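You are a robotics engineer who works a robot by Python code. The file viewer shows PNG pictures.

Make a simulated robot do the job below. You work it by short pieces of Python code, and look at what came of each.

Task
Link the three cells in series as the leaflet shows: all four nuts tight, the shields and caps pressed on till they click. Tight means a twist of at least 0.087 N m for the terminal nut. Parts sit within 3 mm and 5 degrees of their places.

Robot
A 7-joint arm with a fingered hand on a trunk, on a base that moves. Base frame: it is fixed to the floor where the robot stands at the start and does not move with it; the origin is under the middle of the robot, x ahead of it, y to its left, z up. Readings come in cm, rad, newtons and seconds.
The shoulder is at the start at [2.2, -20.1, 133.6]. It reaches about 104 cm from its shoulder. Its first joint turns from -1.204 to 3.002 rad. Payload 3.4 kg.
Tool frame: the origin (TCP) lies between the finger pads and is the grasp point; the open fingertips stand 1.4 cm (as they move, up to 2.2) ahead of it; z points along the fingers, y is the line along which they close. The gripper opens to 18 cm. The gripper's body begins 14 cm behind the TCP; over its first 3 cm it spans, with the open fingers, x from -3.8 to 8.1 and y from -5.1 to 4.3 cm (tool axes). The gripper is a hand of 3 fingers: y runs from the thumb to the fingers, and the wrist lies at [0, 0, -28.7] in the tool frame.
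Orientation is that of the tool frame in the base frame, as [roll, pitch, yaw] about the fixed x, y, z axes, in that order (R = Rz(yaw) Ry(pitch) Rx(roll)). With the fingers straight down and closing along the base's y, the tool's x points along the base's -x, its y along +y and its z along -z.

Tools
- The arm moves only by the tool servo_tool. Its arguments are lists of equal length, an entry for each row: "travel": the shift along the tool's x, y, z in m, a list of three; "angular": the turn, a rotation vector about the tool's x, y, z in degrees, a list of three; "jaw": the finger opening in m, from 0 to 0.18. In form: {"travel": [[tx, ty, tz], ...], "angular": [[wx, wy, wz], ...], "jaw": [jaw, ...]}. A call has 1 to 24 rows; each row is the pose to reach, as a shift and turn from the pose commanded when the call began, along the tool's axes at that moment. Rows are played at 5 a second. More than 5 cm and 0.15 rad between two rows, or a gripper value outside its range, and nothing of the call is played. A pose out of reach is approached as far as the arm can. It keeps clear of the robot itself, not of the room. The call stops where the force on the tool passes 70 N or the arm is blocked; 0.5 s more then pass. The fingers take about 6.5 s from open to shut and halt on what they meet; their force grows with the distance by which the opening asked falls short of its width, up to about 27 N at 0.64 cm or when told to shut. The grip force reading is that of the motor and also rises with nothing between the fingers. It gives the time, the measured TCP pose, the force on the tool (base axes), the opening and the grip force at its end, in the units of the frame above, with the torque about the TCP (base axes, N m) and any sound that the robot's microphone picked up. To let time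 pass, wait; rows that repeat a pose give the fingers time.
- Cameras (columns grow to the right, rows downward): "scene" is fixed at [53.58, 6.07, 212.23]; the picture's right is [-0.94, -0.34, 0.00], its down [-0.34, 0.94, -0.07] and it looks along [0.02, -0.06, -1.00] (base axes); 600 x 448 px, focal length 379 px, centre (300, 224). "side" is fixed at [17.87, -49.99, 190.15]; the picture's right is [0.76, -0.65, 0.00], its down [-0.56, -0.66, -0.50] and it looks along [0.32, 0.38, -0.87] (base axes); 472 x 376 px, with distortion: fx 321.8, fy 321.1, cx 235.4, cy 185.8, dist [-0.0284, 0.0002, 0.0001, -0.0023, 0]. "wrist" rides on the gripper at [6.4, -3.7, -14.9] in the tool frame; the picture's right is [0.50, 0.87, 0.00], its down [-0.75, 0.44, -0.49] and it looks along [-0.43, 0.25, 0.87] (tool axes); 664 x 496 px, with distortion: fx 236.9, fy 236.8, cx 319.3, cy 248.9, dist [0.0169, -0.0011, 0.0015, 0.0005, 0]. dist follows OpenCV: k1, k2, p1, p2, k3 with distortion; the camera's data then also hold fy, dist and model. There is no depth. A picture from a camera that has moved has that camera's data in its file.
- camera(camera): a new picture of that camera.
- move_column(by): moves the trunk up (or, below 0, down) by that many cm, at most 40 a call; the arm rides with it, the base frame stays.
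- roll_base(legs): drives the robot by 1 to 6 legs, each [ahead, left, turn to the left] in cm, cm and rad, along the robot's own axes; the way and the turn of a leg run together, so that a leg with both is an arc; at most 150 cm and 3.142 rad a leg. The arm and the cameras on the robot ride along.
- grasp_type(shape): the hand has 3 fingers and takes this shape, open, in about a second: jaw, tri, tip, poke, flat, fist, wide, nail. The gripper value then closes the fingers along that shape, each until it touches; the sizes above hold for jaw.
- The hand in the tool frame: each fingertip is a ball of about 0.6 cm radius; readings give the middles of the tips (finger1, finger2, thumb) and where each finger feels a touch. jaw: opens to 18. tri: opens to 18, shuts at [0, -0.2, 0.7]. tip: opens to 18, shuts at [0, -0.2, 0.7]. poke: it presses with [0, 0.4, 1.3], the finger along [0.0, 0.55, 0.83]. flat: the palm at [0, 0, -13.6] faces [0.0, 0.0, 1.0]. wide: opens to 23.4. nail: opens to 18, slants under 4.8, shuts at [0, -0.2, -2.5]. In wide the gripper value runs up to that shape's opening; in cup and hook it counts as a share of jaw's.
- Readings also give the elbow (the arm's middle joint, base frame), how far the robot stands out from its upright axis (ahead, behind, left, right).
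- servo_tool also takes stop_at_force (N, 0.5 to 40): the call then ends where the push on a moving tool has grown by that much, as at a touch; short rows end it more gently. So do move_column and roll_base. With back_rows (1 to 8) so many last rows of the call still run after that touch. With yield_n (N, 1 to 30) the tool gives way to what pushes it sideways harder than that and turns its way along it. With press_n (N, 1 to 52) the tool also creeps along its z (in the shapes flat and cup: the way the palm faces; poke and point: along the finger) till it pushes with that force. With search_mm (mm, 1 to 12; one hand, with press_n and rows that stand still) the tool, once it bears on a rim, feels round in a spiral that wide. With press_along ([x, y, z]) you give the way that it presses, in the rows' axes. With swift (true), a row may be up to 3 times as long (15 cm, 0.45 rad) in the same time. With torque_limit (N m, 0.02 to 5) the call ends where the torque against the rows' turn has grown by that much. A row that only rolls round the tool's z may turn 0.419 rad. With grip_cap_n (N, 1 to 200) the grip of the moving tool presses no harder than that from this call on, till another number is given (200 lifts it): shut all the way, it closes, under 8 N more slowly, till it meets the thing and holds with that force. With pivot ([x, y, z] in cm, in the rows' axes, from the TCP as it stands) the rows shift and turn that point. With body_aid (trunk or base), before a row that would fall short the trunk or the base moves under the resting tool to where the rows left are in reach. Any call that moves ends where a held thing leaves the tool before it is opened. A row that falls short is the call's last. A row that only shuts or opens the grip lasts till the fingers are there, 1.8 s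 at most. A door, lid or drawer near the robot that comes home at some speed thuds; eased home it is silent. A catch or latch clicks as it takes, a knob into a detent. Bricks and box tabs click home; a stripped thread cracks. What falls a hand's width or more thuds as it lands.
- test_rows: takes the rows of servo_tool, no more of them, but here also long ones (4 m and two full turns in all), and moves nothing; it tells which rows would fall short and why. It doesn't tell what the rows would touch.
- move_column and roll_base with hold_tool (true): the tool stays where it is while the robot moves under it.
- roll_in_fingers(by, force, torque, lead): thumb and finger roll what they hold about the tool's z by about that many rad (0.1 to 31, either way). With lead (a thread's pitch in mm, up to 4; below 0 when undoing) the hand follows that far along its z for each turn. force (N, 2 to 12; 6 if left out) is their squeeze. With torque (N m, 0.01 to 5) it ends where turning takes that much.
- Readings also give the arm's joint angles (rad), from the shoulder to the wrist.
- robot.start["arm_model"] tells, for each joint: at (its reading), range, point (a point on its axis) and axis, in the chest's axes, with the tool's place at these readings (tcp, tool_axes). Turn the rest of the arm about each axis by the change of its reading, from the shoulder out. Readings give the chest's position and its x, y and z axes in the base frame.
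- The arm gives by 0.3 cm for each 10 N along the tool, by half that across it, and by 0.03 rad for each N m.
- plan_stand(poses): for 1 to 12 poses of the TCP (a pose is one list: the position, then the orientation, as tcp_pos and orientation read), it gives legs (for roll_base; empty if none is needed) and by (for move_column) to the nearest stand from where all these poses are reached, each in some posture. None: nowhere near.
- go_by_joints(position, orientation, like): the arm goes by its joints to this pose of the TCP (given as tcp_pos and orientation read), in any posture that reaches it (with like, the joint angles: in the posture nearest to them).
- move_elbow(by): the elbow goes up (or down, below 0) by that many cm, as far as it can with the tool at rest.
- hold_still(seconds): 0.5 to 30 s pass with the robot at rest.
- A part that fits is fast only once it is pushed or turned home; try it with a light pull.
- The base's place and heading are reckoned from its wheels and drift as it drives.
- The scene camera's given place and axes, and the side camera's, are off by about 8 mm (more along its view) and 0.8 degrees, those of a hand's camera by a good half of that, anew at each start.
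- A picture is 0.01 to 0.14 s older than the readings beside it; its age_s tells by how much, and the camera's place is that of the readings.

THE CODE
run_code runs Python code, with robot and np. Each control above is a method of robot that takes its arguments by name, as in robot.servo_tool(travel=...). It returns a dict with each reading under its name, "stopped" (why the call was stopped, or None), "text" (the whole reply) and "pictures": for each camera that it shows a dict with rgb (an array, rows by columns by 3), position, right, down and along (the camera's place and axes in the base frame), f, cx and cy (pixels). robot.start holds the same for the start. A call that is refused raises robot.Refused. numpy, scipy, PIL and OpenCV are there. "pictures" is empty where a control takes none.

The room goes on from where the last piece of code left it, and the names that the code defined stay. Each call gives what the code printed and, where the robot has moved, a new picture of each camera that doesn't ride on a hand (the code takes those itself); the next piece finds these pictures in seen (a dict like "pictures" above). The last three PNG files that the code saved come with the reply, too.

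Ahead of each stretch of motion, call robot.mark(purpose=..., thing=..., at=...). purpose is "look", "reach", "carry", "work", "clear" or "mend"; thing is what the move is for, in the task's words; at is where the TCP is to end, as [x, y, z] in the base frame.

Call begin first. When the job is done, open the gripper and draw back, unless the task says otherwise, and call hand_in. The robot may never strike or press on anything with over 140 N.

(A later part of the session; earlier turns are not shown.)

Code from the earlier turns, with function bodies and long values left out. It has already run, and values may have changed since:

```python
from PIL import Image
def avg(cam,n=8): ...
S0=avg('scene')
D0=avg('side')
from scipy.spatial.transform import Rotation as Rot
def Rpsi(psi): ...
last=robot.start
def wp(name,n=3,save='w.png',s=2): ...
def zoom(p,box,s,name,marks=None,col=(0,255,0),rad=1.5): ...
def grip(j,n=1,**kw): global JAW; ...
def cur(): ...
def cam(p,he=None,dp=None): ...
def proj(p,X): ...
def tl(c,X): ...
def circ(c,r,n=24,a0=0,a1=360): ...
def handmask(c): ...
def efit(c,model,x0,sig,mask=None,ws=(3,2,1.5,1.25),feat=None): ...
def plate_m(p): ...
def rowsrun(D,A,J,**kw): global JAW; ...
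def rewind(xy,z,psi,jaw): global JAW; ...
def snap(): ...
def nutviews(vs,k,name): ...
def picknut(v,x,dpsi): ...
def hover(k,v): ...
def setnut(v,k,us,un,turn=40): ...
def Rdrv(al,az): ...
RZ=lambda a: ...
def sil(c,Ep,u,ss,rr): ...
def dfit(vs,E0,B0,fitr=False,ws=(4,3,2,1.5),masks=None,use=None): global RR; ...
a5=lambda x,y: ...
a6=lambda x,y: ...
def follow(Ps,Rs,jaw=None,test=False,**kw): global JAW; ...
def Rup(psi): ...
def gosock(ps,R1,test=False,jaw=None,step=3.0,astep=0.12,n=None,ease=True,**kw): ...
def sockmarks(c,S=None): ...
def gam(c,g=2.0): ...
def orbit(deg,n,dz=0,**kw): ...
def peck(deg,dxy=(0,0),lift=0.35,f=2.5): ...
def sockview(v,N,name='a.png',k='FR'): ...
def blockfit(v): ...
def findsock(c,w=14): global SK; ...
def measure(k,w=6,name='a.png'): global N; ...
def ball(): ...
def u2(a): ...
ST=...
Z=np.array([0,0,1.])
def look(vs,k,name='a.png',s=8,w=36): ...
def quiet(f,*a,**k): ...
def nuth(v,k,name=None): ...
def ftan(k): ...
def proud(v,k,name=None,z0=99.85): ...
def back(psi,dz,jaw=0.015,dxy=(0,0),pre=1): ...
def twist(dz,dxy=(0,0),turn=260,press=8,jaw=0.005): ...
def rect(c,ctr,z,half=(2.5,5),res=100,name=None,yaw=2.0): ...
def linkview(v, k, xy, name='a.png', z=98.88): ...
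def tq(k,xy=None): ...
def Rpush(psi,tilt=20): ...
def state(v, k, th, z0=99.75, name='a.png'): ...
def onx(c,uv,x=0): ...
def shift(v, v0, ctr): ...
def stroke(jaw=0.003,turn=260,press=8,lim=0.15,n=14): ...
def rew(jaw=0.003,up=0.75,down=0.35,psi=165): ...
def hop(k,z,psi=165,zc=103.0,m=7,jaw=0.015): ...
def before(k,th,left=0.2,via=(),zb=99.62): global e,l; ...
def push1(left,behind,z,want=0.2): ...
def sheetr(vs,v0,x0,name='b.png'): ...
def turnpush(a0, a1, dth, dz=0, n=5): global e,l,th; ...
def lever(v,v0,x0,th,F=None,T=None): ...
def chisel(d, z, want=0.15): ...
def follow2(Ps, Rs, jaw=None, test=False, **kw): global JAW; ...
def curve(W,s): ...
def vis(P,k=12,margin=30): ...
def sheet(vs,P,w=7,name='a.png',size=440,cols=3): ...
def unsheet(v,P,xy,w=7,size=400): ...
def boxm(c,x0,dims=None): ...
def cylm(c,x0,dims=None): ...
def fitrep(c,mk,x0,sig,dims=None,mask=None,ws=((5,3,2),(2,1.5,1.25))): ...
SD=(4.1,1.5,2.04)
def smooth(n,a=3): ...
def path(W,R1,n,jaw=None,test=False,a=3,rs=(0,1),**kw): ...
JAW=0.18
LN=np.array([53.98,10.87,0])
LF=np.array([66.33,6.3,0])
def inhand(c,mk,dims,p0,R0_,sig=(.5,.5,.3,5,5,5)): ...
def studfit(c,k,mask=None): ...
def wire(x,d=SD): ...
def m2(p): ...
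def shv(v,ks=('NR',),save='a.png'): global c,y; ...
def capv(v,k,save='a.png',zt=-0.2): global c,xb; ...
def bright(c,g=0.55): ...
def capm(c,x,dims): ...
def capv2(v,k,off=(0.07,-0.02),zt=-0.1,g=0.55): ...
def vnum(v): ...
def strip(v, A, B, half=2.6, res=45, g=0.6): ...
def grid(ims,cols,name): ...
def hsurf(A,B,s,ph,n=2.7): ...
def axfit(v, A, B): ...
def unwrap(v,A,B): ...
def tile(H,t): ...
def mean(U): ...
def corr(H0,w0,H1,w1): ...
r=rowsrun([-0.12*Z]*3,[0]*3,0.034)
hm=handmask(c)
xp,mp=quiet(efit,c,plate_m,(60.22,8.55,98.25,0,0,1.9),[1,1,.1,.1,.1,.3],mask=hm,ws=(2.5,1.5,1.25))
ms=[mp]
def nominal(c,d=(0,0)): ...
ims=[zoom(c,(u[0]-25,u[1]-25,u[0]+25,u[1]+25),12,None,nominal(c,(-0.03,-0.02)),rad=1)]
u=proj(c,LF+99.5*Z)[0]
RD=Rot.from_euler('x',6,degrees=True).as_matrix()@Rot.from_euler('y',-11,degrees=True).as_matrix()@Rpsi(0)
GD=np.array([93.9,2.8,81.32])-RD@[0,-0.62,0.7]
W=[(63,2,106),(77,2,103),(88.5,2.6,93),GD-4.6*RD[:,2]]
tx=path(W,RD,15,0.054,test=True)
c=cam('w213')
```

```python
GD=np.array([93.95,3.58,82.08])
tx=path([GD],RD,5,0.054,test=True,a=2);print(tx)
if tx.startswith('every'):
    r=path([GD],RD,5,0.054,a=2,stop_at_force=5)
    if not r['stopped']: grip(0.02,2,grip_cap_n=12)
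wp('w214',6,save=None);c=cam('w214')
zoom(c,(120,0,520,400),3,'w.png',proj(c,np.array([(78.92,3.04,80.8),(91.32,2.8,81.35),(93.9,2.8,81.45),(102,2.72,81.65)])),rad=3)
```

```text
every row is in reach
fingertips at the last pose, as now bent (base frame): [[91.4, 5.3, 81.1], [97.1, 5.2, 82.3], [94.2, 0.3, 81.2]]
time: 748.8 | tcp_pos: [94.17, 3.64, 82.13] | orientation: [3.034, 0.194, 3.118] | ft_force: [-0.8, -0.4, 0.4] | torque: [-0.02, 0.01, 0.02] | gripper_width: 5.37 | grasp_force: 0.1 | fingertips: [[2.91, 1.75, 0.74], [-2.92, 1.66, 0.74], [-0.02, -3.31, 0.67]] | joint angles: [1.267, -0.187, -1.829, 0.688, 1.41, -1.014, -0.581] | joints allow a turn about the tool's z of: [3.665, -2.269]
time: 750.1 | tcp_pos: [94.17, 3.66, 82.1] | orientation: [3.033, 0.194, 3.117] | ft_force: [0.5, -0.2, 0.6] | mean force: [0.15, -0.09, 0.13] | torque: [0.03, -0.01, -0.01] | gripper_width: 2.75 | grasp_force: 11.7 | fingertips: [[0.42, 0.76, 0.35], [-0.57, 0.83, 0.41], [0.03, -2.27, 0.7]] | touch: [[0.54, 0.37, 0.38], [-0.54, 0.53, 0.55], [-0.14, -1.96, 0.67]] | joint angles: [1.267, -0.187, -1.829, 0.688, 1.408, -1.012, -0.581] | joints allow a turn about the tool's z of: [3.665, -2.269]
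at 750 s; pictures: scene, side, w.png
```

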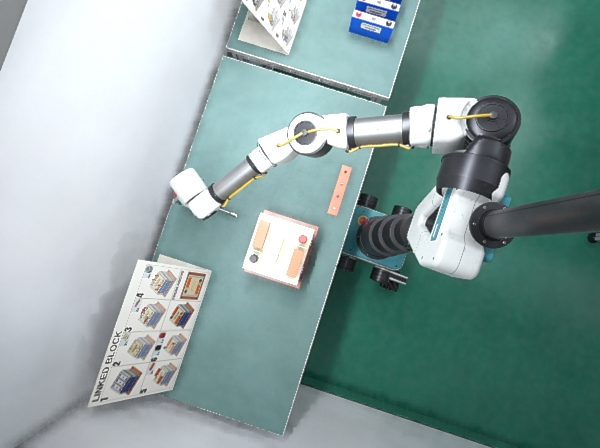

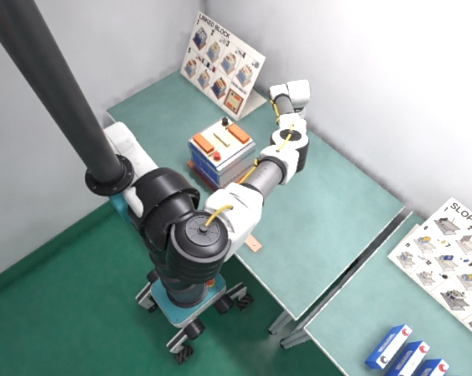

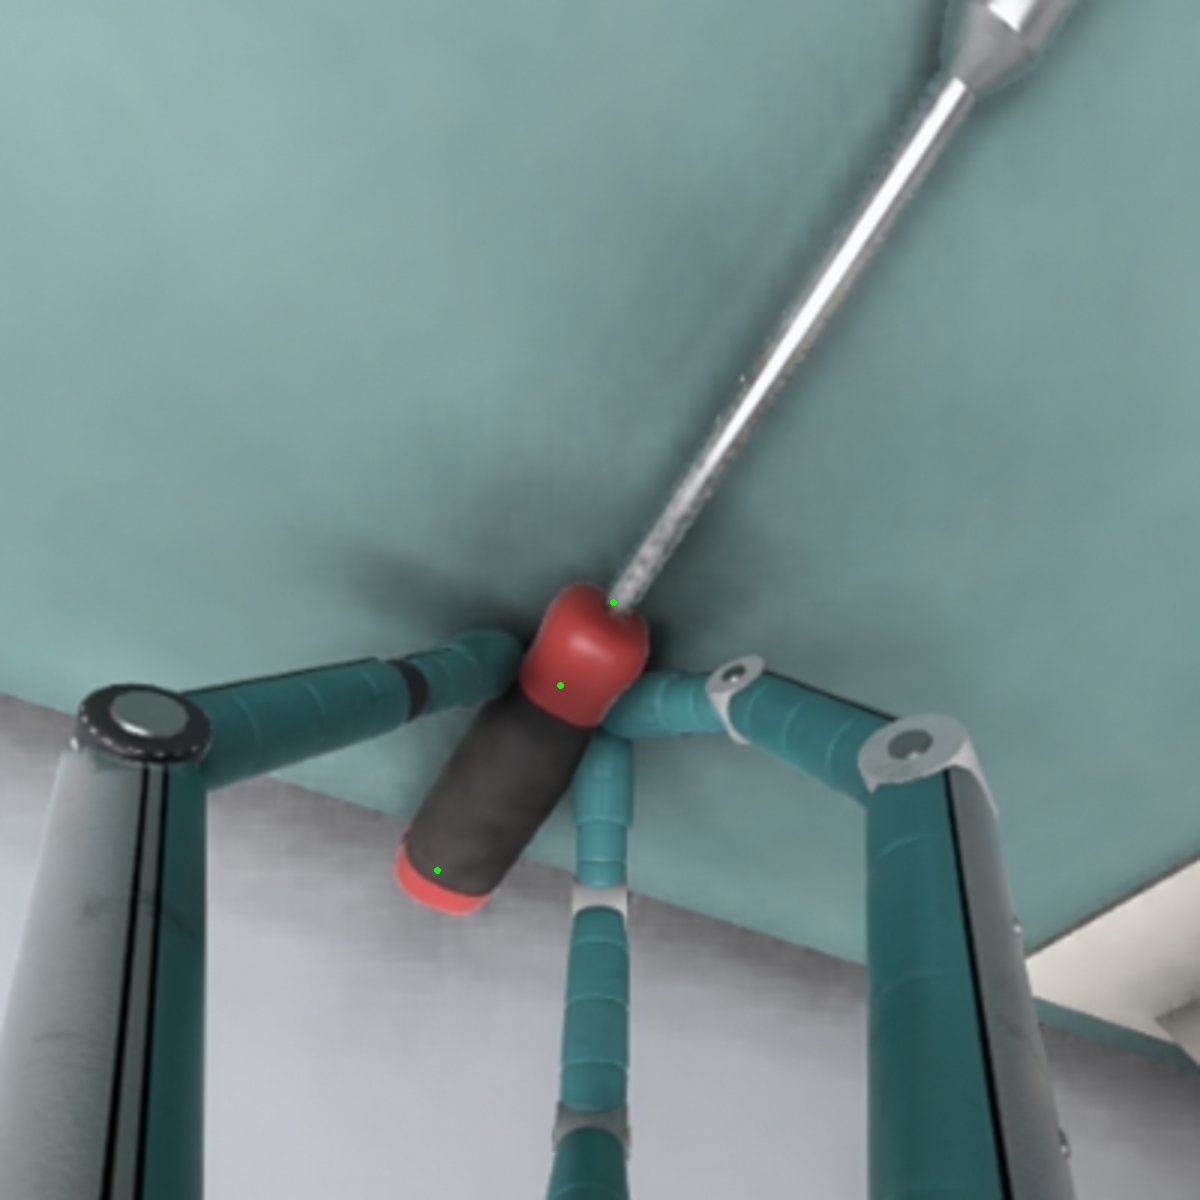

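```python
AX0=tl(c,np.array([(78.92,3.14,80.8),(91.32,2.95,81.35),(94.2,2.9,81.45),(102,2.85,81.65)]))
rowsrun([(-0.2,0,0.4),(-0.8,-0.3,1.4),(-1.8,-1.0,2.4),(-2.4,-1.6,2.8)],[0]*4,JAW)
wp('w215',6,save=None);c=cam('w215')
zoom(c,(120,0,520,400),3,'w.png',proj(c,c['T']+AX0@c['RT'].T),rad=3)
```

```text
time: 751.5 | tcp_pos: [91.68, 1.84, 85.0] | orientation: [3.034, 0.195, 3.115] | ft_force: [-0.7, -0.9, -1.5] | torque: [0.01, -0.04, 0.03] | gripper_width: 2.74 | grasp_force: 12.2 | fingertips: [[0.42, 0.76, 0.35], [-0.49, 0.89, 0.38], [0.03, -2.27, 0.7]] | touch: [[0.3, 0.5, 0.47], [-0.51, 0.6, 0.35], [-0.13, -1.93, 0.57]] | joint angles: [1.365, -0.012, -1.883, 1.068, 1.368, -1.026, -0.363] | joints allow a turn about the tool's z of: [3.491, -2.618]
at 752 s; pictures: scene, side, w.png
```

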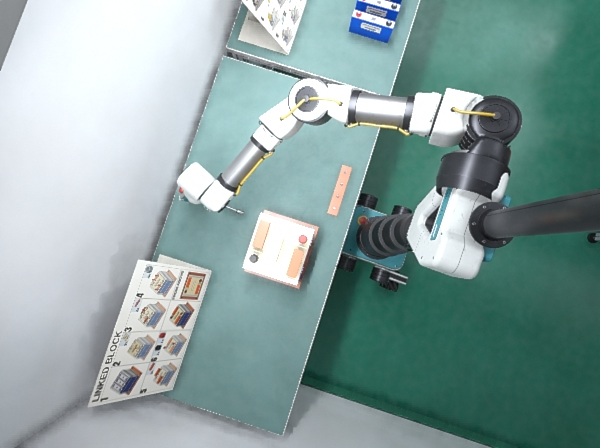

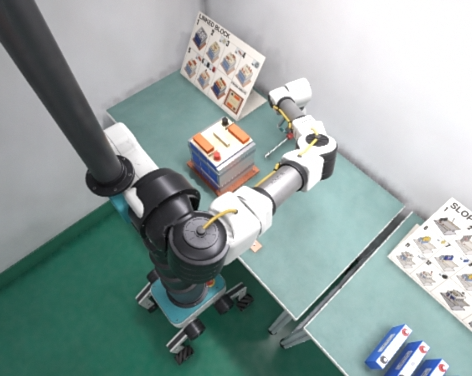

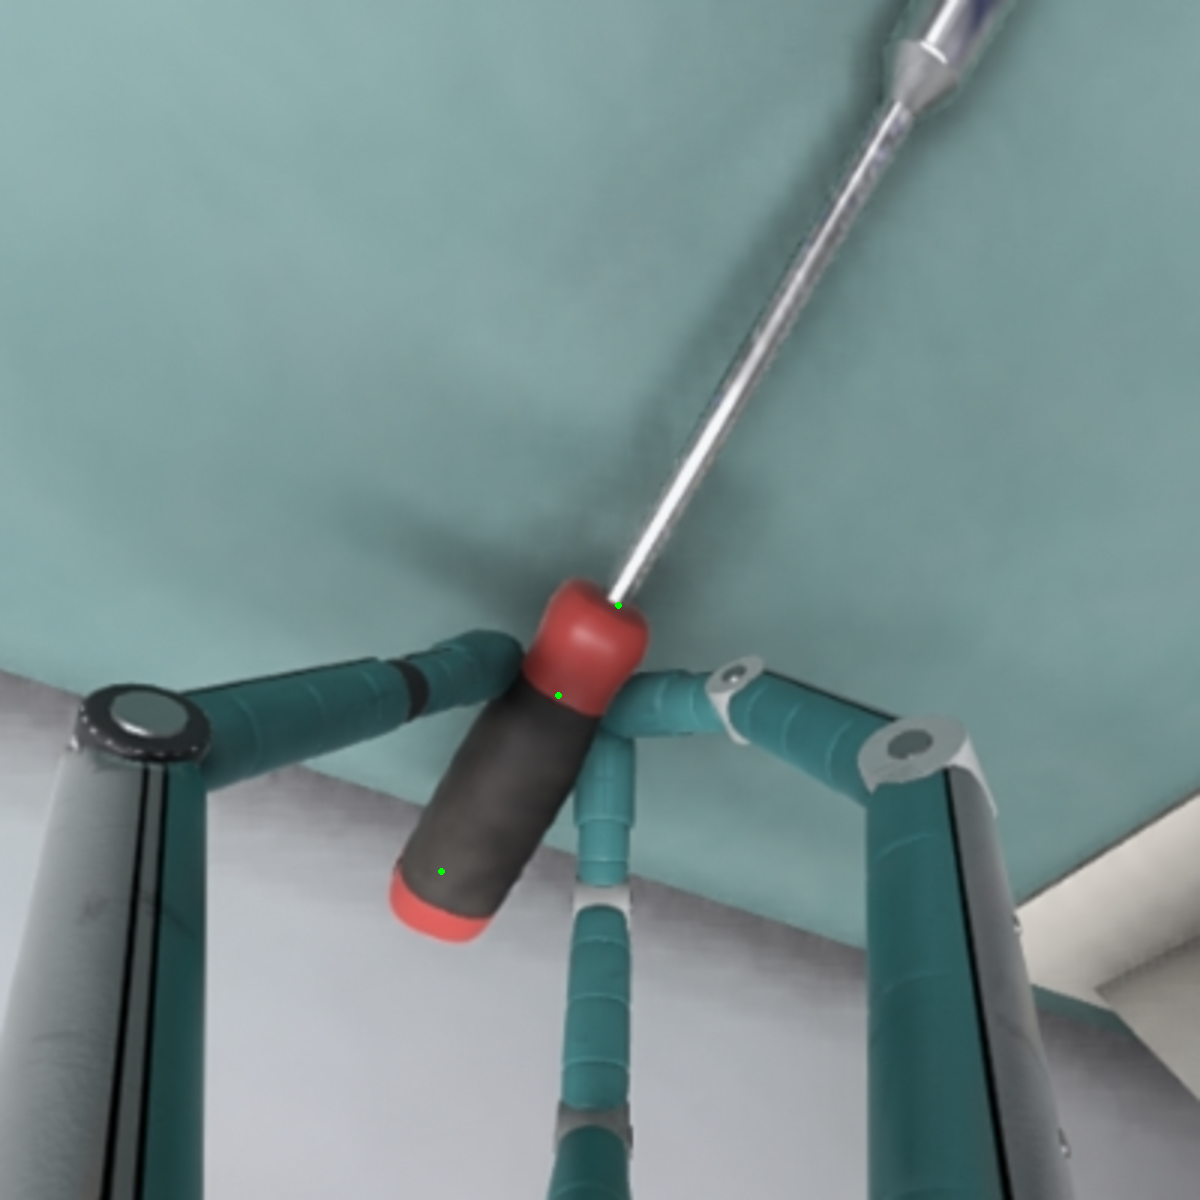

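```python
t,R=cur();gp=AX0[2];P0=t+R@gp;az0=179.0;az1=77.0;Lh=15.1
S_0=P0+Lh*u2(az0);P1=np.array([73.7,-25.7,82.3]);S_1=P1+Lh*u2(az1)
s=smooth(20,3);Ps=[];Rs=[]
for q in s:
    qa=1-(1-q)**1.35;az=az0+(az1-az0)*qa;S=S_0+(S_1-S_0)*q**1.8;P=S-Lh*u2(az);P[2]=P0[2]+(P1[2]-P0[2])*q**2;Q=RZ(az-az0)@R
    Ps.append(P-Q@gp);Rs.append(Q)
robot.mark(purpose="carry",thing="nut driver",at=(Ps[-1]-0.85*Z).round(1).tolist())
tx=follow2(Ps,Rs,test=True);print(tx)
if tx.startswith('every'): r=follow2(Ps,Rs)
wp('w216',6,save=None);c=cam('w216')
zoom(c,(120,0,520,400),3,'w.png',proj(c,c['T']+AX0@c['RT'].T),rad=3)
```

```text
every row is in reach
fingertips at the last pose, as now bent (base frame): [[75.4, -25.6, 82.5], [75.3, -26.5, 82.7], [72.3, -25.4, 82.0]]
time: 756.7 | tcp_pos: [74.37, -25.72, 83.06] | orientation: [3.042, 0.194, 1.345] | ft_force: [0.1, -1.4, -0.3] | torque: [0.01, -0.02, 0.03] | gripper_width: 2.72 | grasp_force: 11.9 | fingertips: [[0.42, 0.76, 0.35], [-0.49, 0.89, 0.38], [0.03, -2.27, 0.7]] | touch: [[0.34, 0.44, 0.41], [-0.46, 0.6, 0.39], [-0.12, -1.92, 0.58]] | joint angles: [1.311, 0.609, -1.894, 1.878, 1.1, -1.401, 1.621] | joints allow a turn about the tool's z of: [2.094, -4.712]
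at 757 s; pictures: scene, side, w.png
```

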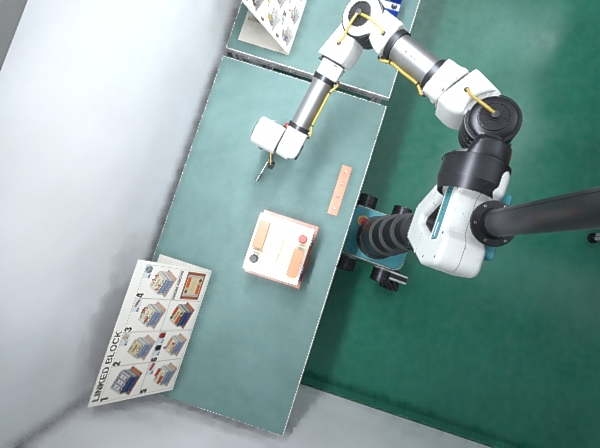

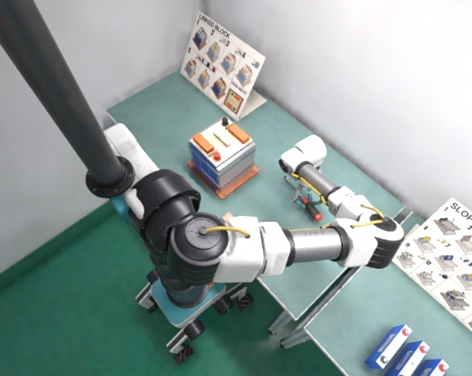

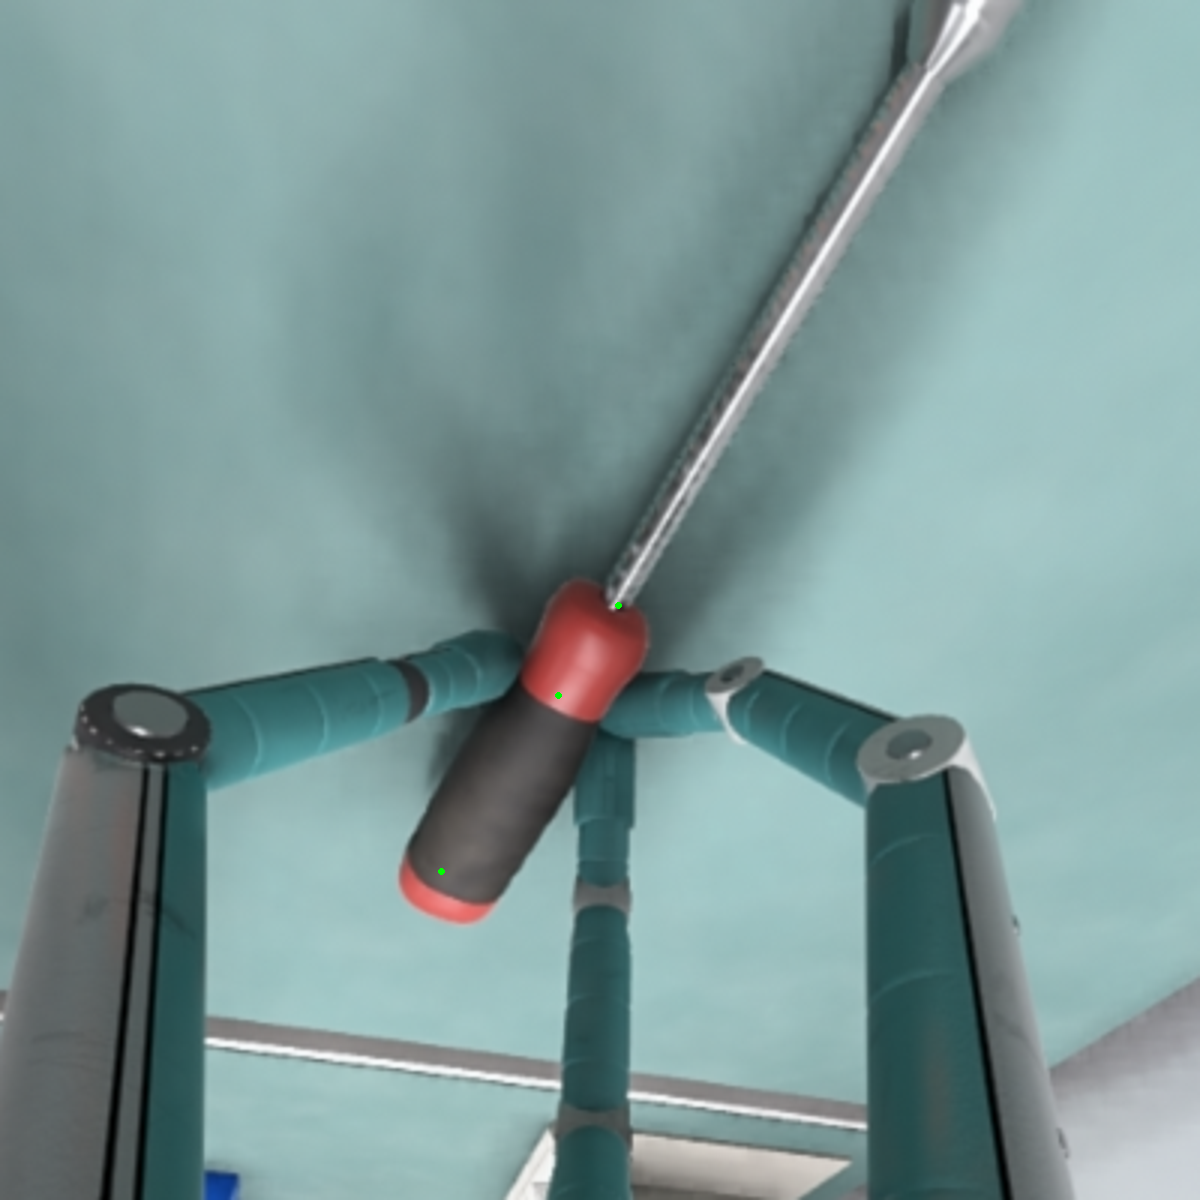

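```python
r=rowsrun([-z*Z for z in(0.3,0.6,0.8,0.95,1.05,1.12)],[0]*6,JAW,stop_at_force=3)
robot.mark(purpose="clear",thing="nut driver",at=last['tcp_pos'])
grip(0.056,1)
wp('w217',6,save=None);c=cam('w217')
zoom(c,(120,0,520,400),3,'w.png',proj(c,c['T']+AX0@c['RT'].T),rad=3);print(c['T']+AX0@c['RT'].T,c['T']+c['tips']@c['RT'].T)
```

```text
time: 758.1 | tcp_pos: [74.47, -25.83, 81.93] | orientation: [3.042, 0.194, 1.343] | ft_force: [-1.0, 0.1, 1.8] | torque: [0.0, 0.05, -0.01] | gripper_width: 2.73 | grasp_force: 11.9 | fingertips: [[0.42, 0.76, 0.35], [-0.49, 0.89, 0.38], [0.03, -2.27, 0.7]] | touch: [[0.3, 0.49, 0.35], [-0.5, 0.6, 0.36], [-0.14, -1.93, 0.61]] | joint angles: [1.293, 0.602, -1.897, 1.857, 1.086, -1.388, 1.62] | joints allow a turn about the tool's z of: [2.793, -4.712]
time: 759.9 | tcp_pos: [74.52, -25.81, 81.99] | orientation: [3.042, 0.194, 1.343] | ft_force: [-0.3, -1.2, 0.4] | mean force: [-0.05, 0.0, 0.98] | torque: [0.05, -0.01, -0.04] | gripper_width: 5.61 | grasp_force: 0.1 | fingertips: [[2.83, 1.57, 0.69], [-2.87, 1.69, 0.75], [-0.08, -3.39, 0.68]] | touch: [[3.11, 1.3, 1.46], -, -] | joint angles: [1.292, 0.6, -1.899, 1.857, 1.084, -1.386, 1.618] | joints allow a turn about the tool's z of: [2.793, -4.712]
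[[ 77.099 -10.875  80.609]
 [ 74.411 -22.982  81.145]
 [ 73.78  -25.793  81.242]
 [ 72.157 -33.422  81.433]] [[ 76.674 -23.615  80.791]
 [ 75.534 -29.102  81.844]
 [ 71.2   -25.375  80.879]]
at 760 s; pictures: scene, side, w.png
```

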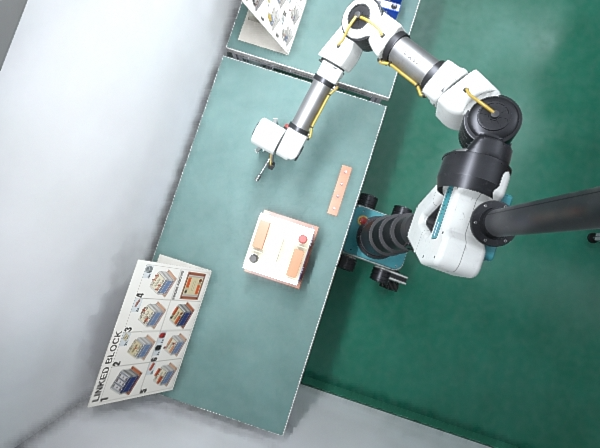

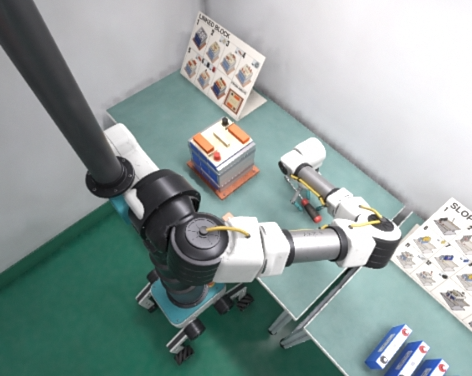

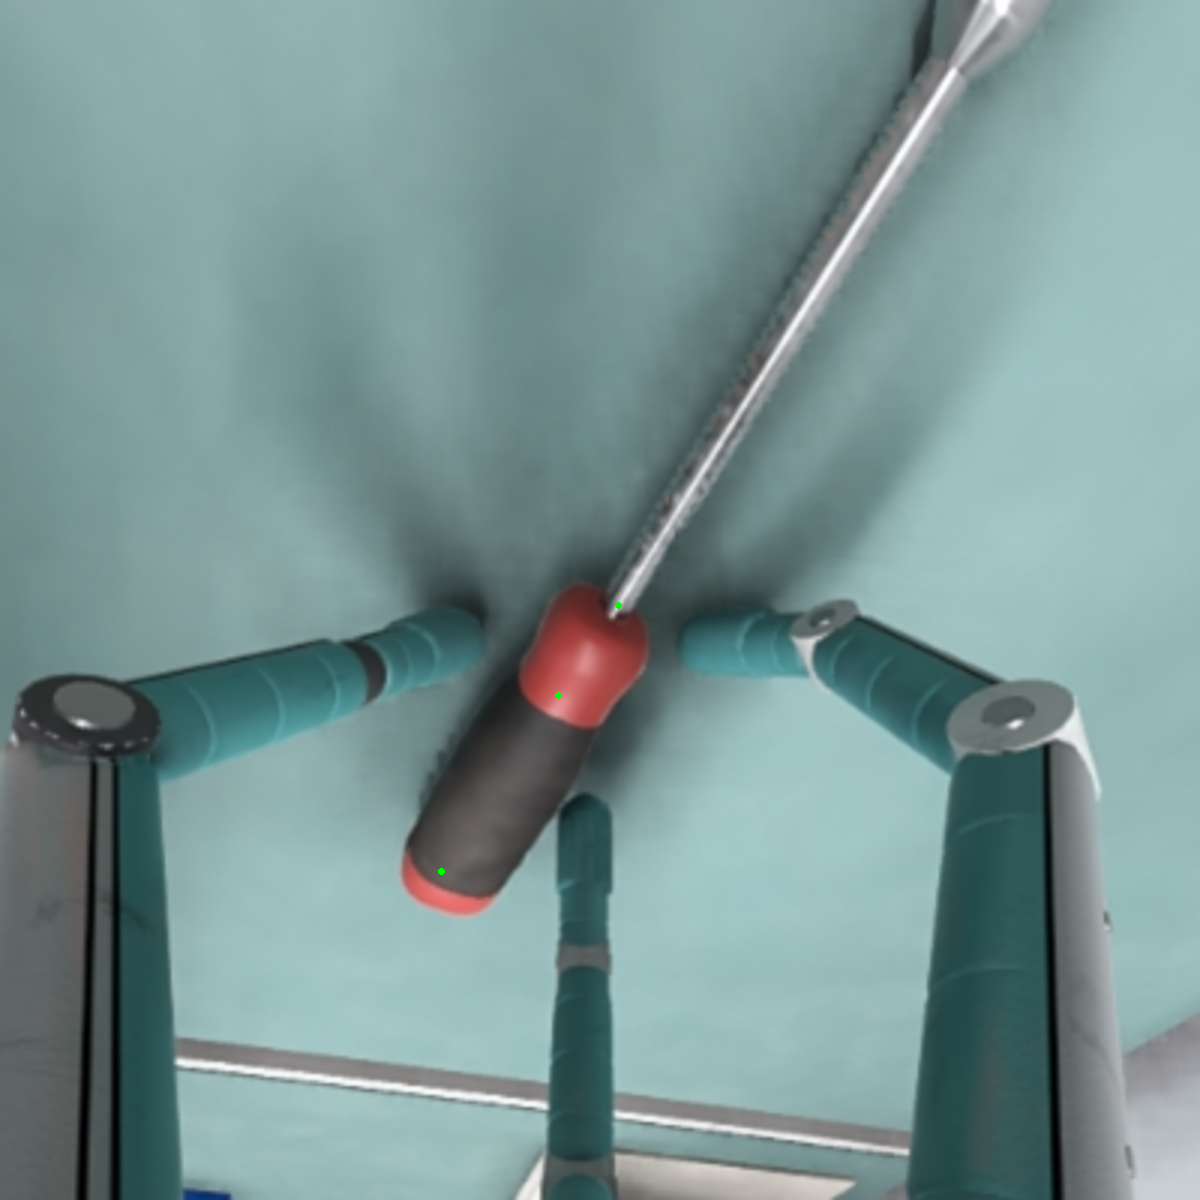

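```python
AXW=c['T']+AX0@c['RT'].T;av=u2(77.7);rt=u2(-12.3);NL_=np.array([0.2,-3.5,1.45])
Pc=AXW[2]*[1,1,0]-2.2*av-0.72*rt+83.0*Z
t,R=cur();Tg=Pc-R@NL_;d=Tg-t;print(d)
robot.mark(purpose="mend",thing="nut driver",at=(Tg+3.6*rt).round(1).tolist())
rowsrun([d*[a,a,0]+z*Z for a,z in((0.02,0.7),(0.08,2.0),(0.3,3.1),(0.75,d[2]+0.65),(1,d[2]+0.45))],[0]*5,JAW)
r=rowsrun([-z*Z for z in(0.15,0.3,0.45,0.6,0.75,0.9)],[0]*6,JAW,stop_at_force=2.5)
wp('w218',6,save=None);c=cam('w218')
zoom(c,(200,140,400,340),5,'w.png',proj(c,AXW+0.15*Z),rad=3);q=c['T']+c['RT']@NL_-AXW[2];print('nail right %.2f along %.2f z %.2f'%(q@rt,q@av,q[2]+AXW[2][2]))
```

```text
[ 1.412 -2.543  2.937]
time: 761.4 | tcp_pos: [75.95, -28.41, 85.15] | orientation: [3.042, 0.192, 1.345] | ft_force: [-0.3, 0.5, -0.6] | torque: [0.02, 0.02, -0.02] | gripper_width: 5.61 | grasp_force: 0.0 | fingertips: [[2.97, 1.87, 0.77], [-3.01, 1.71, 0.61], [0.0, -3.48, 0.75]] | joint angles: [1.356, 0.663, -1.881, 1.885, 1.138, -1.403, 1.559] | joints allow a turn about the tool's z of: [1.571, -4.712]
time: 763.0 | tcp_pos: [75.89, -28.44, 84.69] | orientation: [3.045, 0.194, 1.344] | ft_force: [-0.1, 0.0, 2.8] | torque: [0.02, 0.08, 0.01] | gripper_width: 5.55 | grasp_force: 0.0 | fingertips: [[2.97, 1.87, 0.77], [-3.01, 1.71, 0.61], [0.0, -3.43, 0.74]] | touch: [-, -, [0.27, -3.5, 1.28]] | joint angles: [1.346, 0.658, -1.883, 1.876, 1.133, -1.4, 1.559] | joints allow a turn about the tool's z of: [1.571, -4.712] | stopped in row 6: the force on the tool changed by as much as was asked; the commanded pose now lies on the row's line, as far along as the tool got
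nail right -0.78 along -2.21 z 82.96
at 763 s; pictures: scene, side, w.png
```

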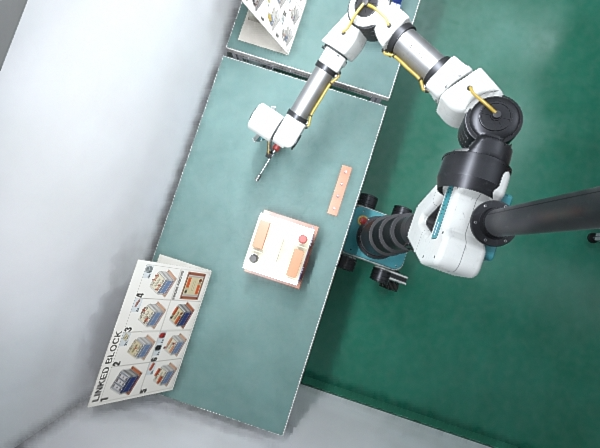

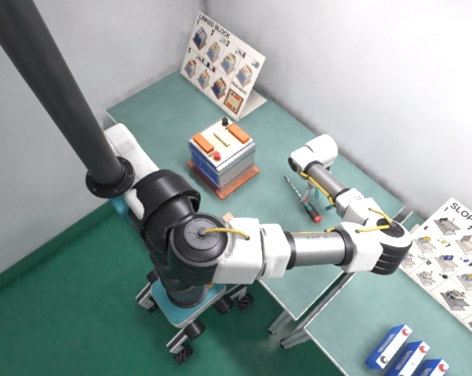

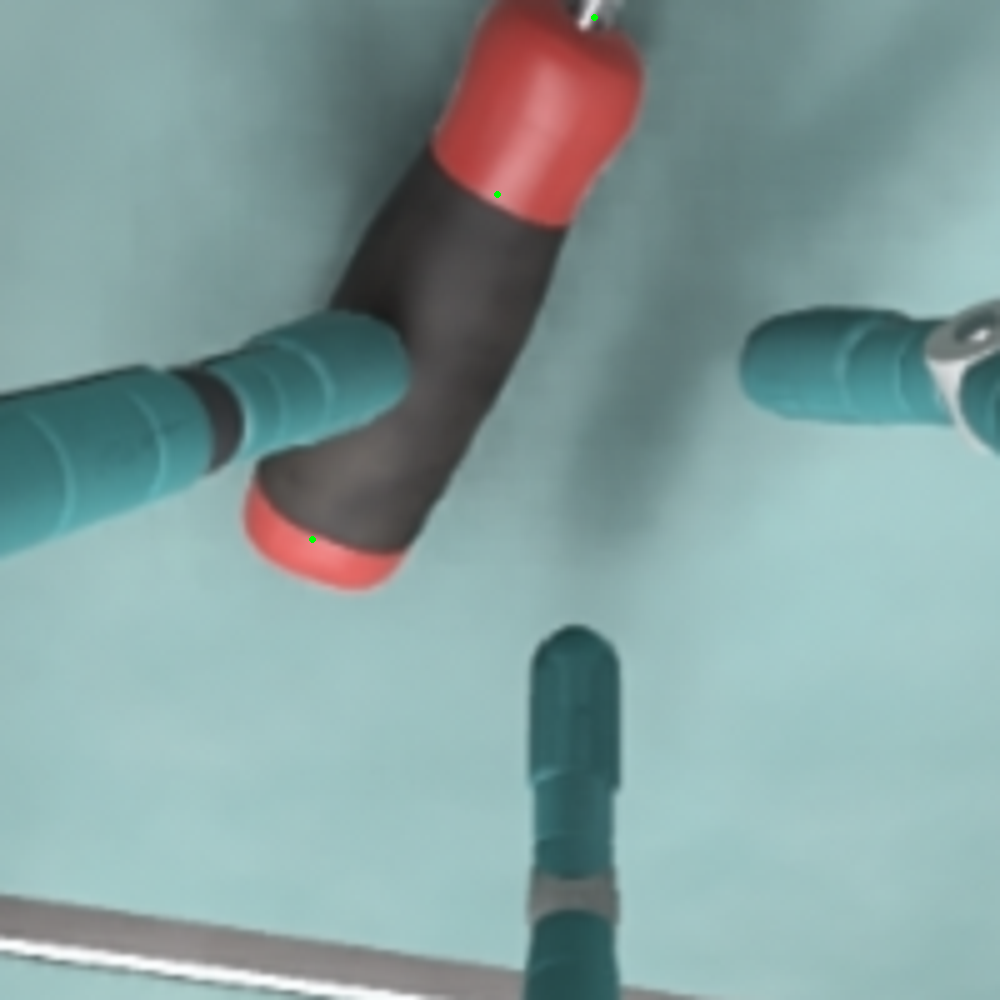

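```python
r=rowsrun([a*rt+z*Z for a,z in((0.3,0.05),(0.75,0.13),(1.2,0.19),(1.63,0.22),(2.05,0.22),(2.45,0.19),(2.85,0.13),(3.25,0.04),(3.5,-0.04))],[0]*9,JAW,stop_at_force=12)
wp('w219',6,save=None);c=cam('w219')
zoom(c,(200,120,400,320),5,'w.png',proj(c,AXW+0.15*Z),rad=3)
```

```text
time: 765.4 | tcp_pos: [79.29, -29.06, 84.86] | orientation: [3.037, 0.196, 1.339] | ft_force: [1.7, 0.4, 2.7] | torque: [0.06, 0.05, -0.01] | gripper_width: 5.48 | grasp_force: 0.0 | fingertips: [[2.97, 1.87, 0.77], [-3.01, 1.71, 0.61], [0.0, -3.43, 0.74]] | touch: [-, -, [0.46, -3.62, 1.38]] | joint angles: [1.349, 0.625, -1.861, 1.766, 1.159, -1.386, 1.48] | joints allow a turn about the tool's z of: [1.571, -4.538]
at 765 s; pictures: scene, side, w.png
```

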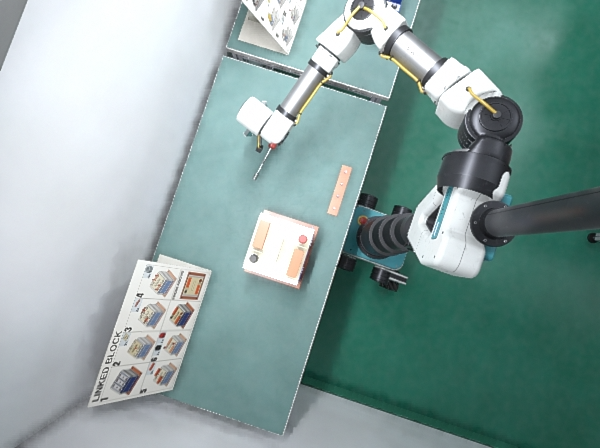

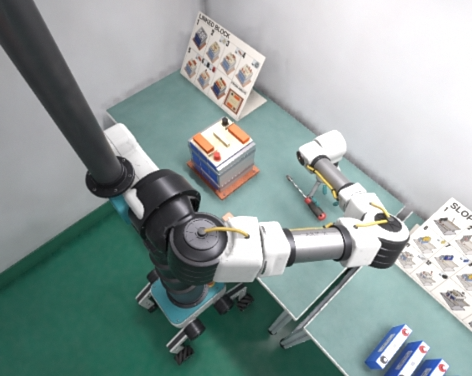

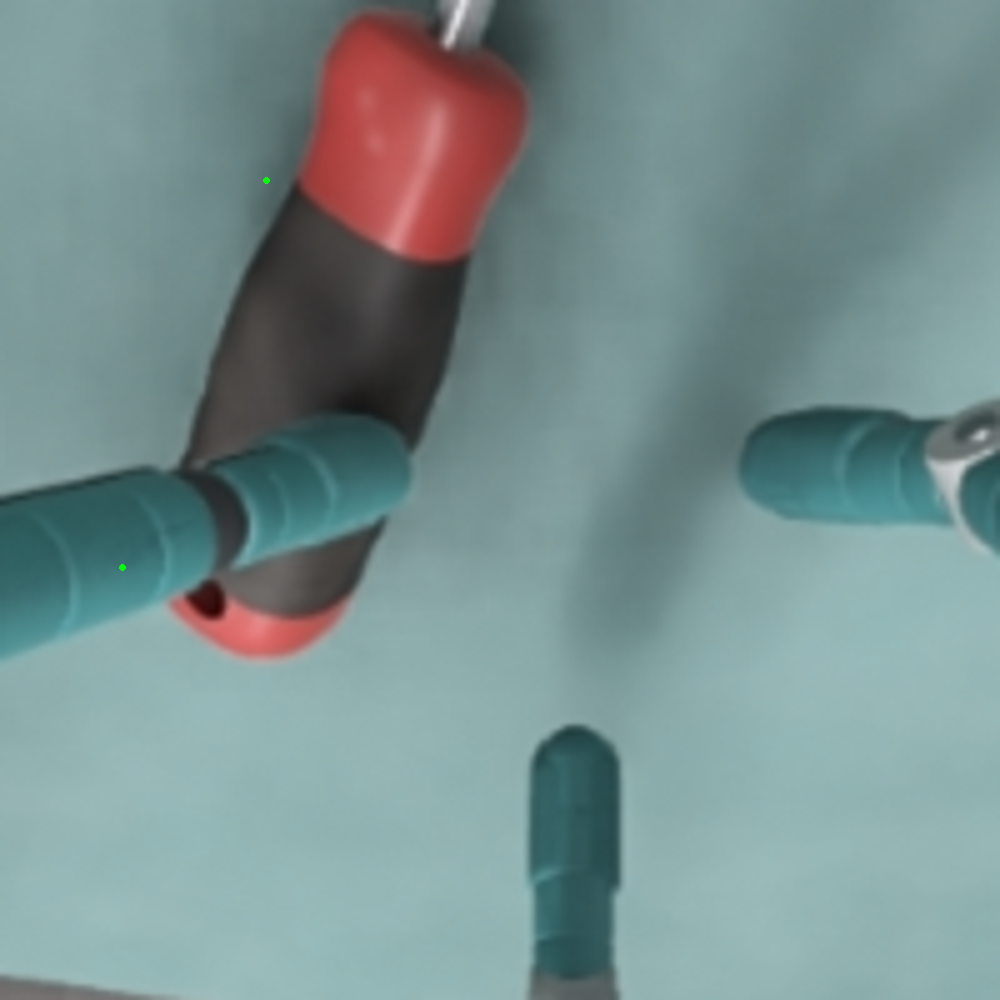

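```python
r=rowsrun([a*rt+z*Z for a,z in((0.25,-0.05),(0.5,-0.1),(0.75,-0.12),(0.95,-0.05),(1.05,0.3),(1.0,1.2),(0.6,2.5))],[0]*7,JAW)
wp('w220',6,save=None);c=cam('w220')
zoom(c,(140,0,440,320),3.5,'w.png',proj(c,np.array([(75.125,-32.04,83.09),(76.4,-23.1,81.4),(78.3,-10.7,80.9)])),rad=3)
```

```text
time: 767.3 | tcp_pos: [79.87, -29.13, 87.21] | orientation: [3.036, 0.196, 1.342] | ft_force: [-0.4, 0.4, 0.7] | torque: [0.01, 0.02, -0.03] | gripper_width: 5.47 | grasp_force: 0.1 | fingertips: [[2.97, 1.87, 0.77], [-3.01, 1.71, 0.61], [0.05, -3.46, 0.9]] | joint angles: [1.377, 0.639, -1.834, 1.787, 1.183, -1.422, 1.466] | joints allow a turn about the tool's z of: [1.571, -4.538]
at 767 s; pictures: scene, side, w.png
```

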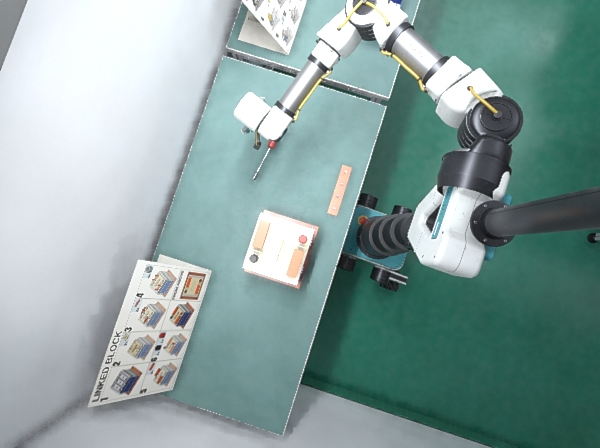

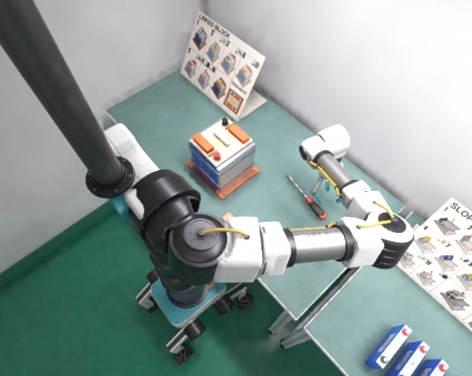

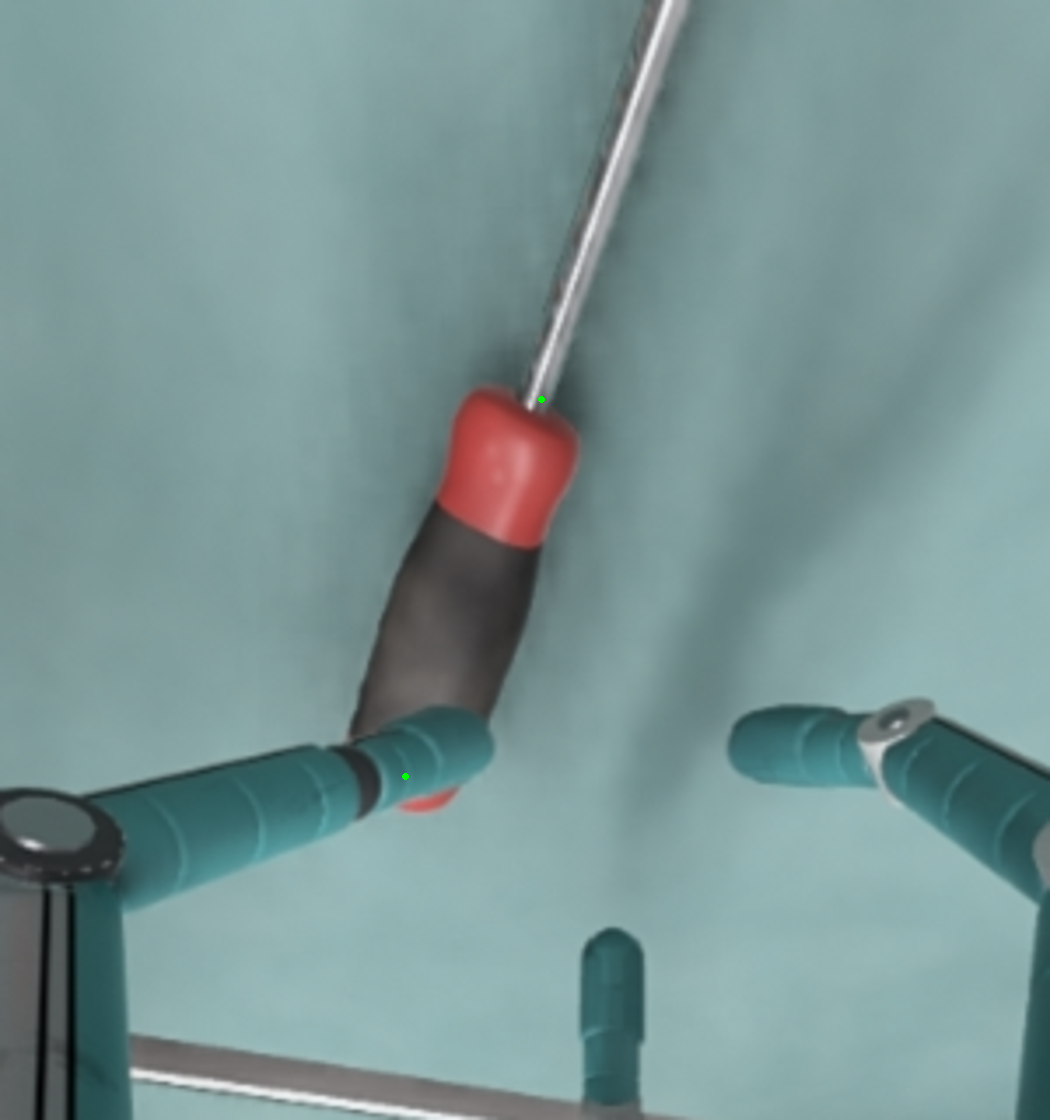

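```python
robot.mark(purpose="clear",thing="nut driver",at=[60,-33,108])
W=[(78,-29.5,94),(69,-31.5,104),(60,-33,108)]
tx=path(W,Rpsi(-103),16,0.14,test=True);print(tx)
if tx.startswith('every'): path(W,Rpsi(-103),16,0.14)
wp('w221',6,save='w.png');S5=avg('scene',8);D5=avg('side',8)
W=Image.new('RGB',(1600,1200));W.paste(zoom(S5,(160,20,360,320),4,None),(0,0));W.paste(zoom(S0,(160,20,360,320),4,None),(800,0));W.save('a.png')
W=Image.new('RGB',(1700,800));W.paste(zoom(D5,(175,100,345,260),5,None),(0,0));W.paste(zoom(D0,(175,100,345,260),5,None),(850,0));W.save('b.png')
```

```text
every row is in reach
fingertips at the last pose, as now bent (base frame): [[62.5, -30.5, 107.2], [61.0, -36.3, 107.3], [56.6, -32.2, 107.2]]
time: 772.3 | tcp_pos: [60.36, -32.9, 108.11] | orientation: [-3.133, -0.001, 1.337] | ft_force: [0.1, 0.5, 0.0] | torque: [-0.01, 0.02, -0.01] | gripper_width: 13.83 | grasp_force: 0.0 | fingertips: [[6.61, 3.8, 0.7], [-6.57, 3.79, 0.69], [0.02, -7.53, 0.72]] | joint angles: [1.515, 1.173, -1.398, 2.513, 1.658, -1.663, 1.578] | joints allow a turn about the tool's z of: [0.0, 0.0]
at 772 s; pictures: scene, side, w.png, a.png, b.png
```

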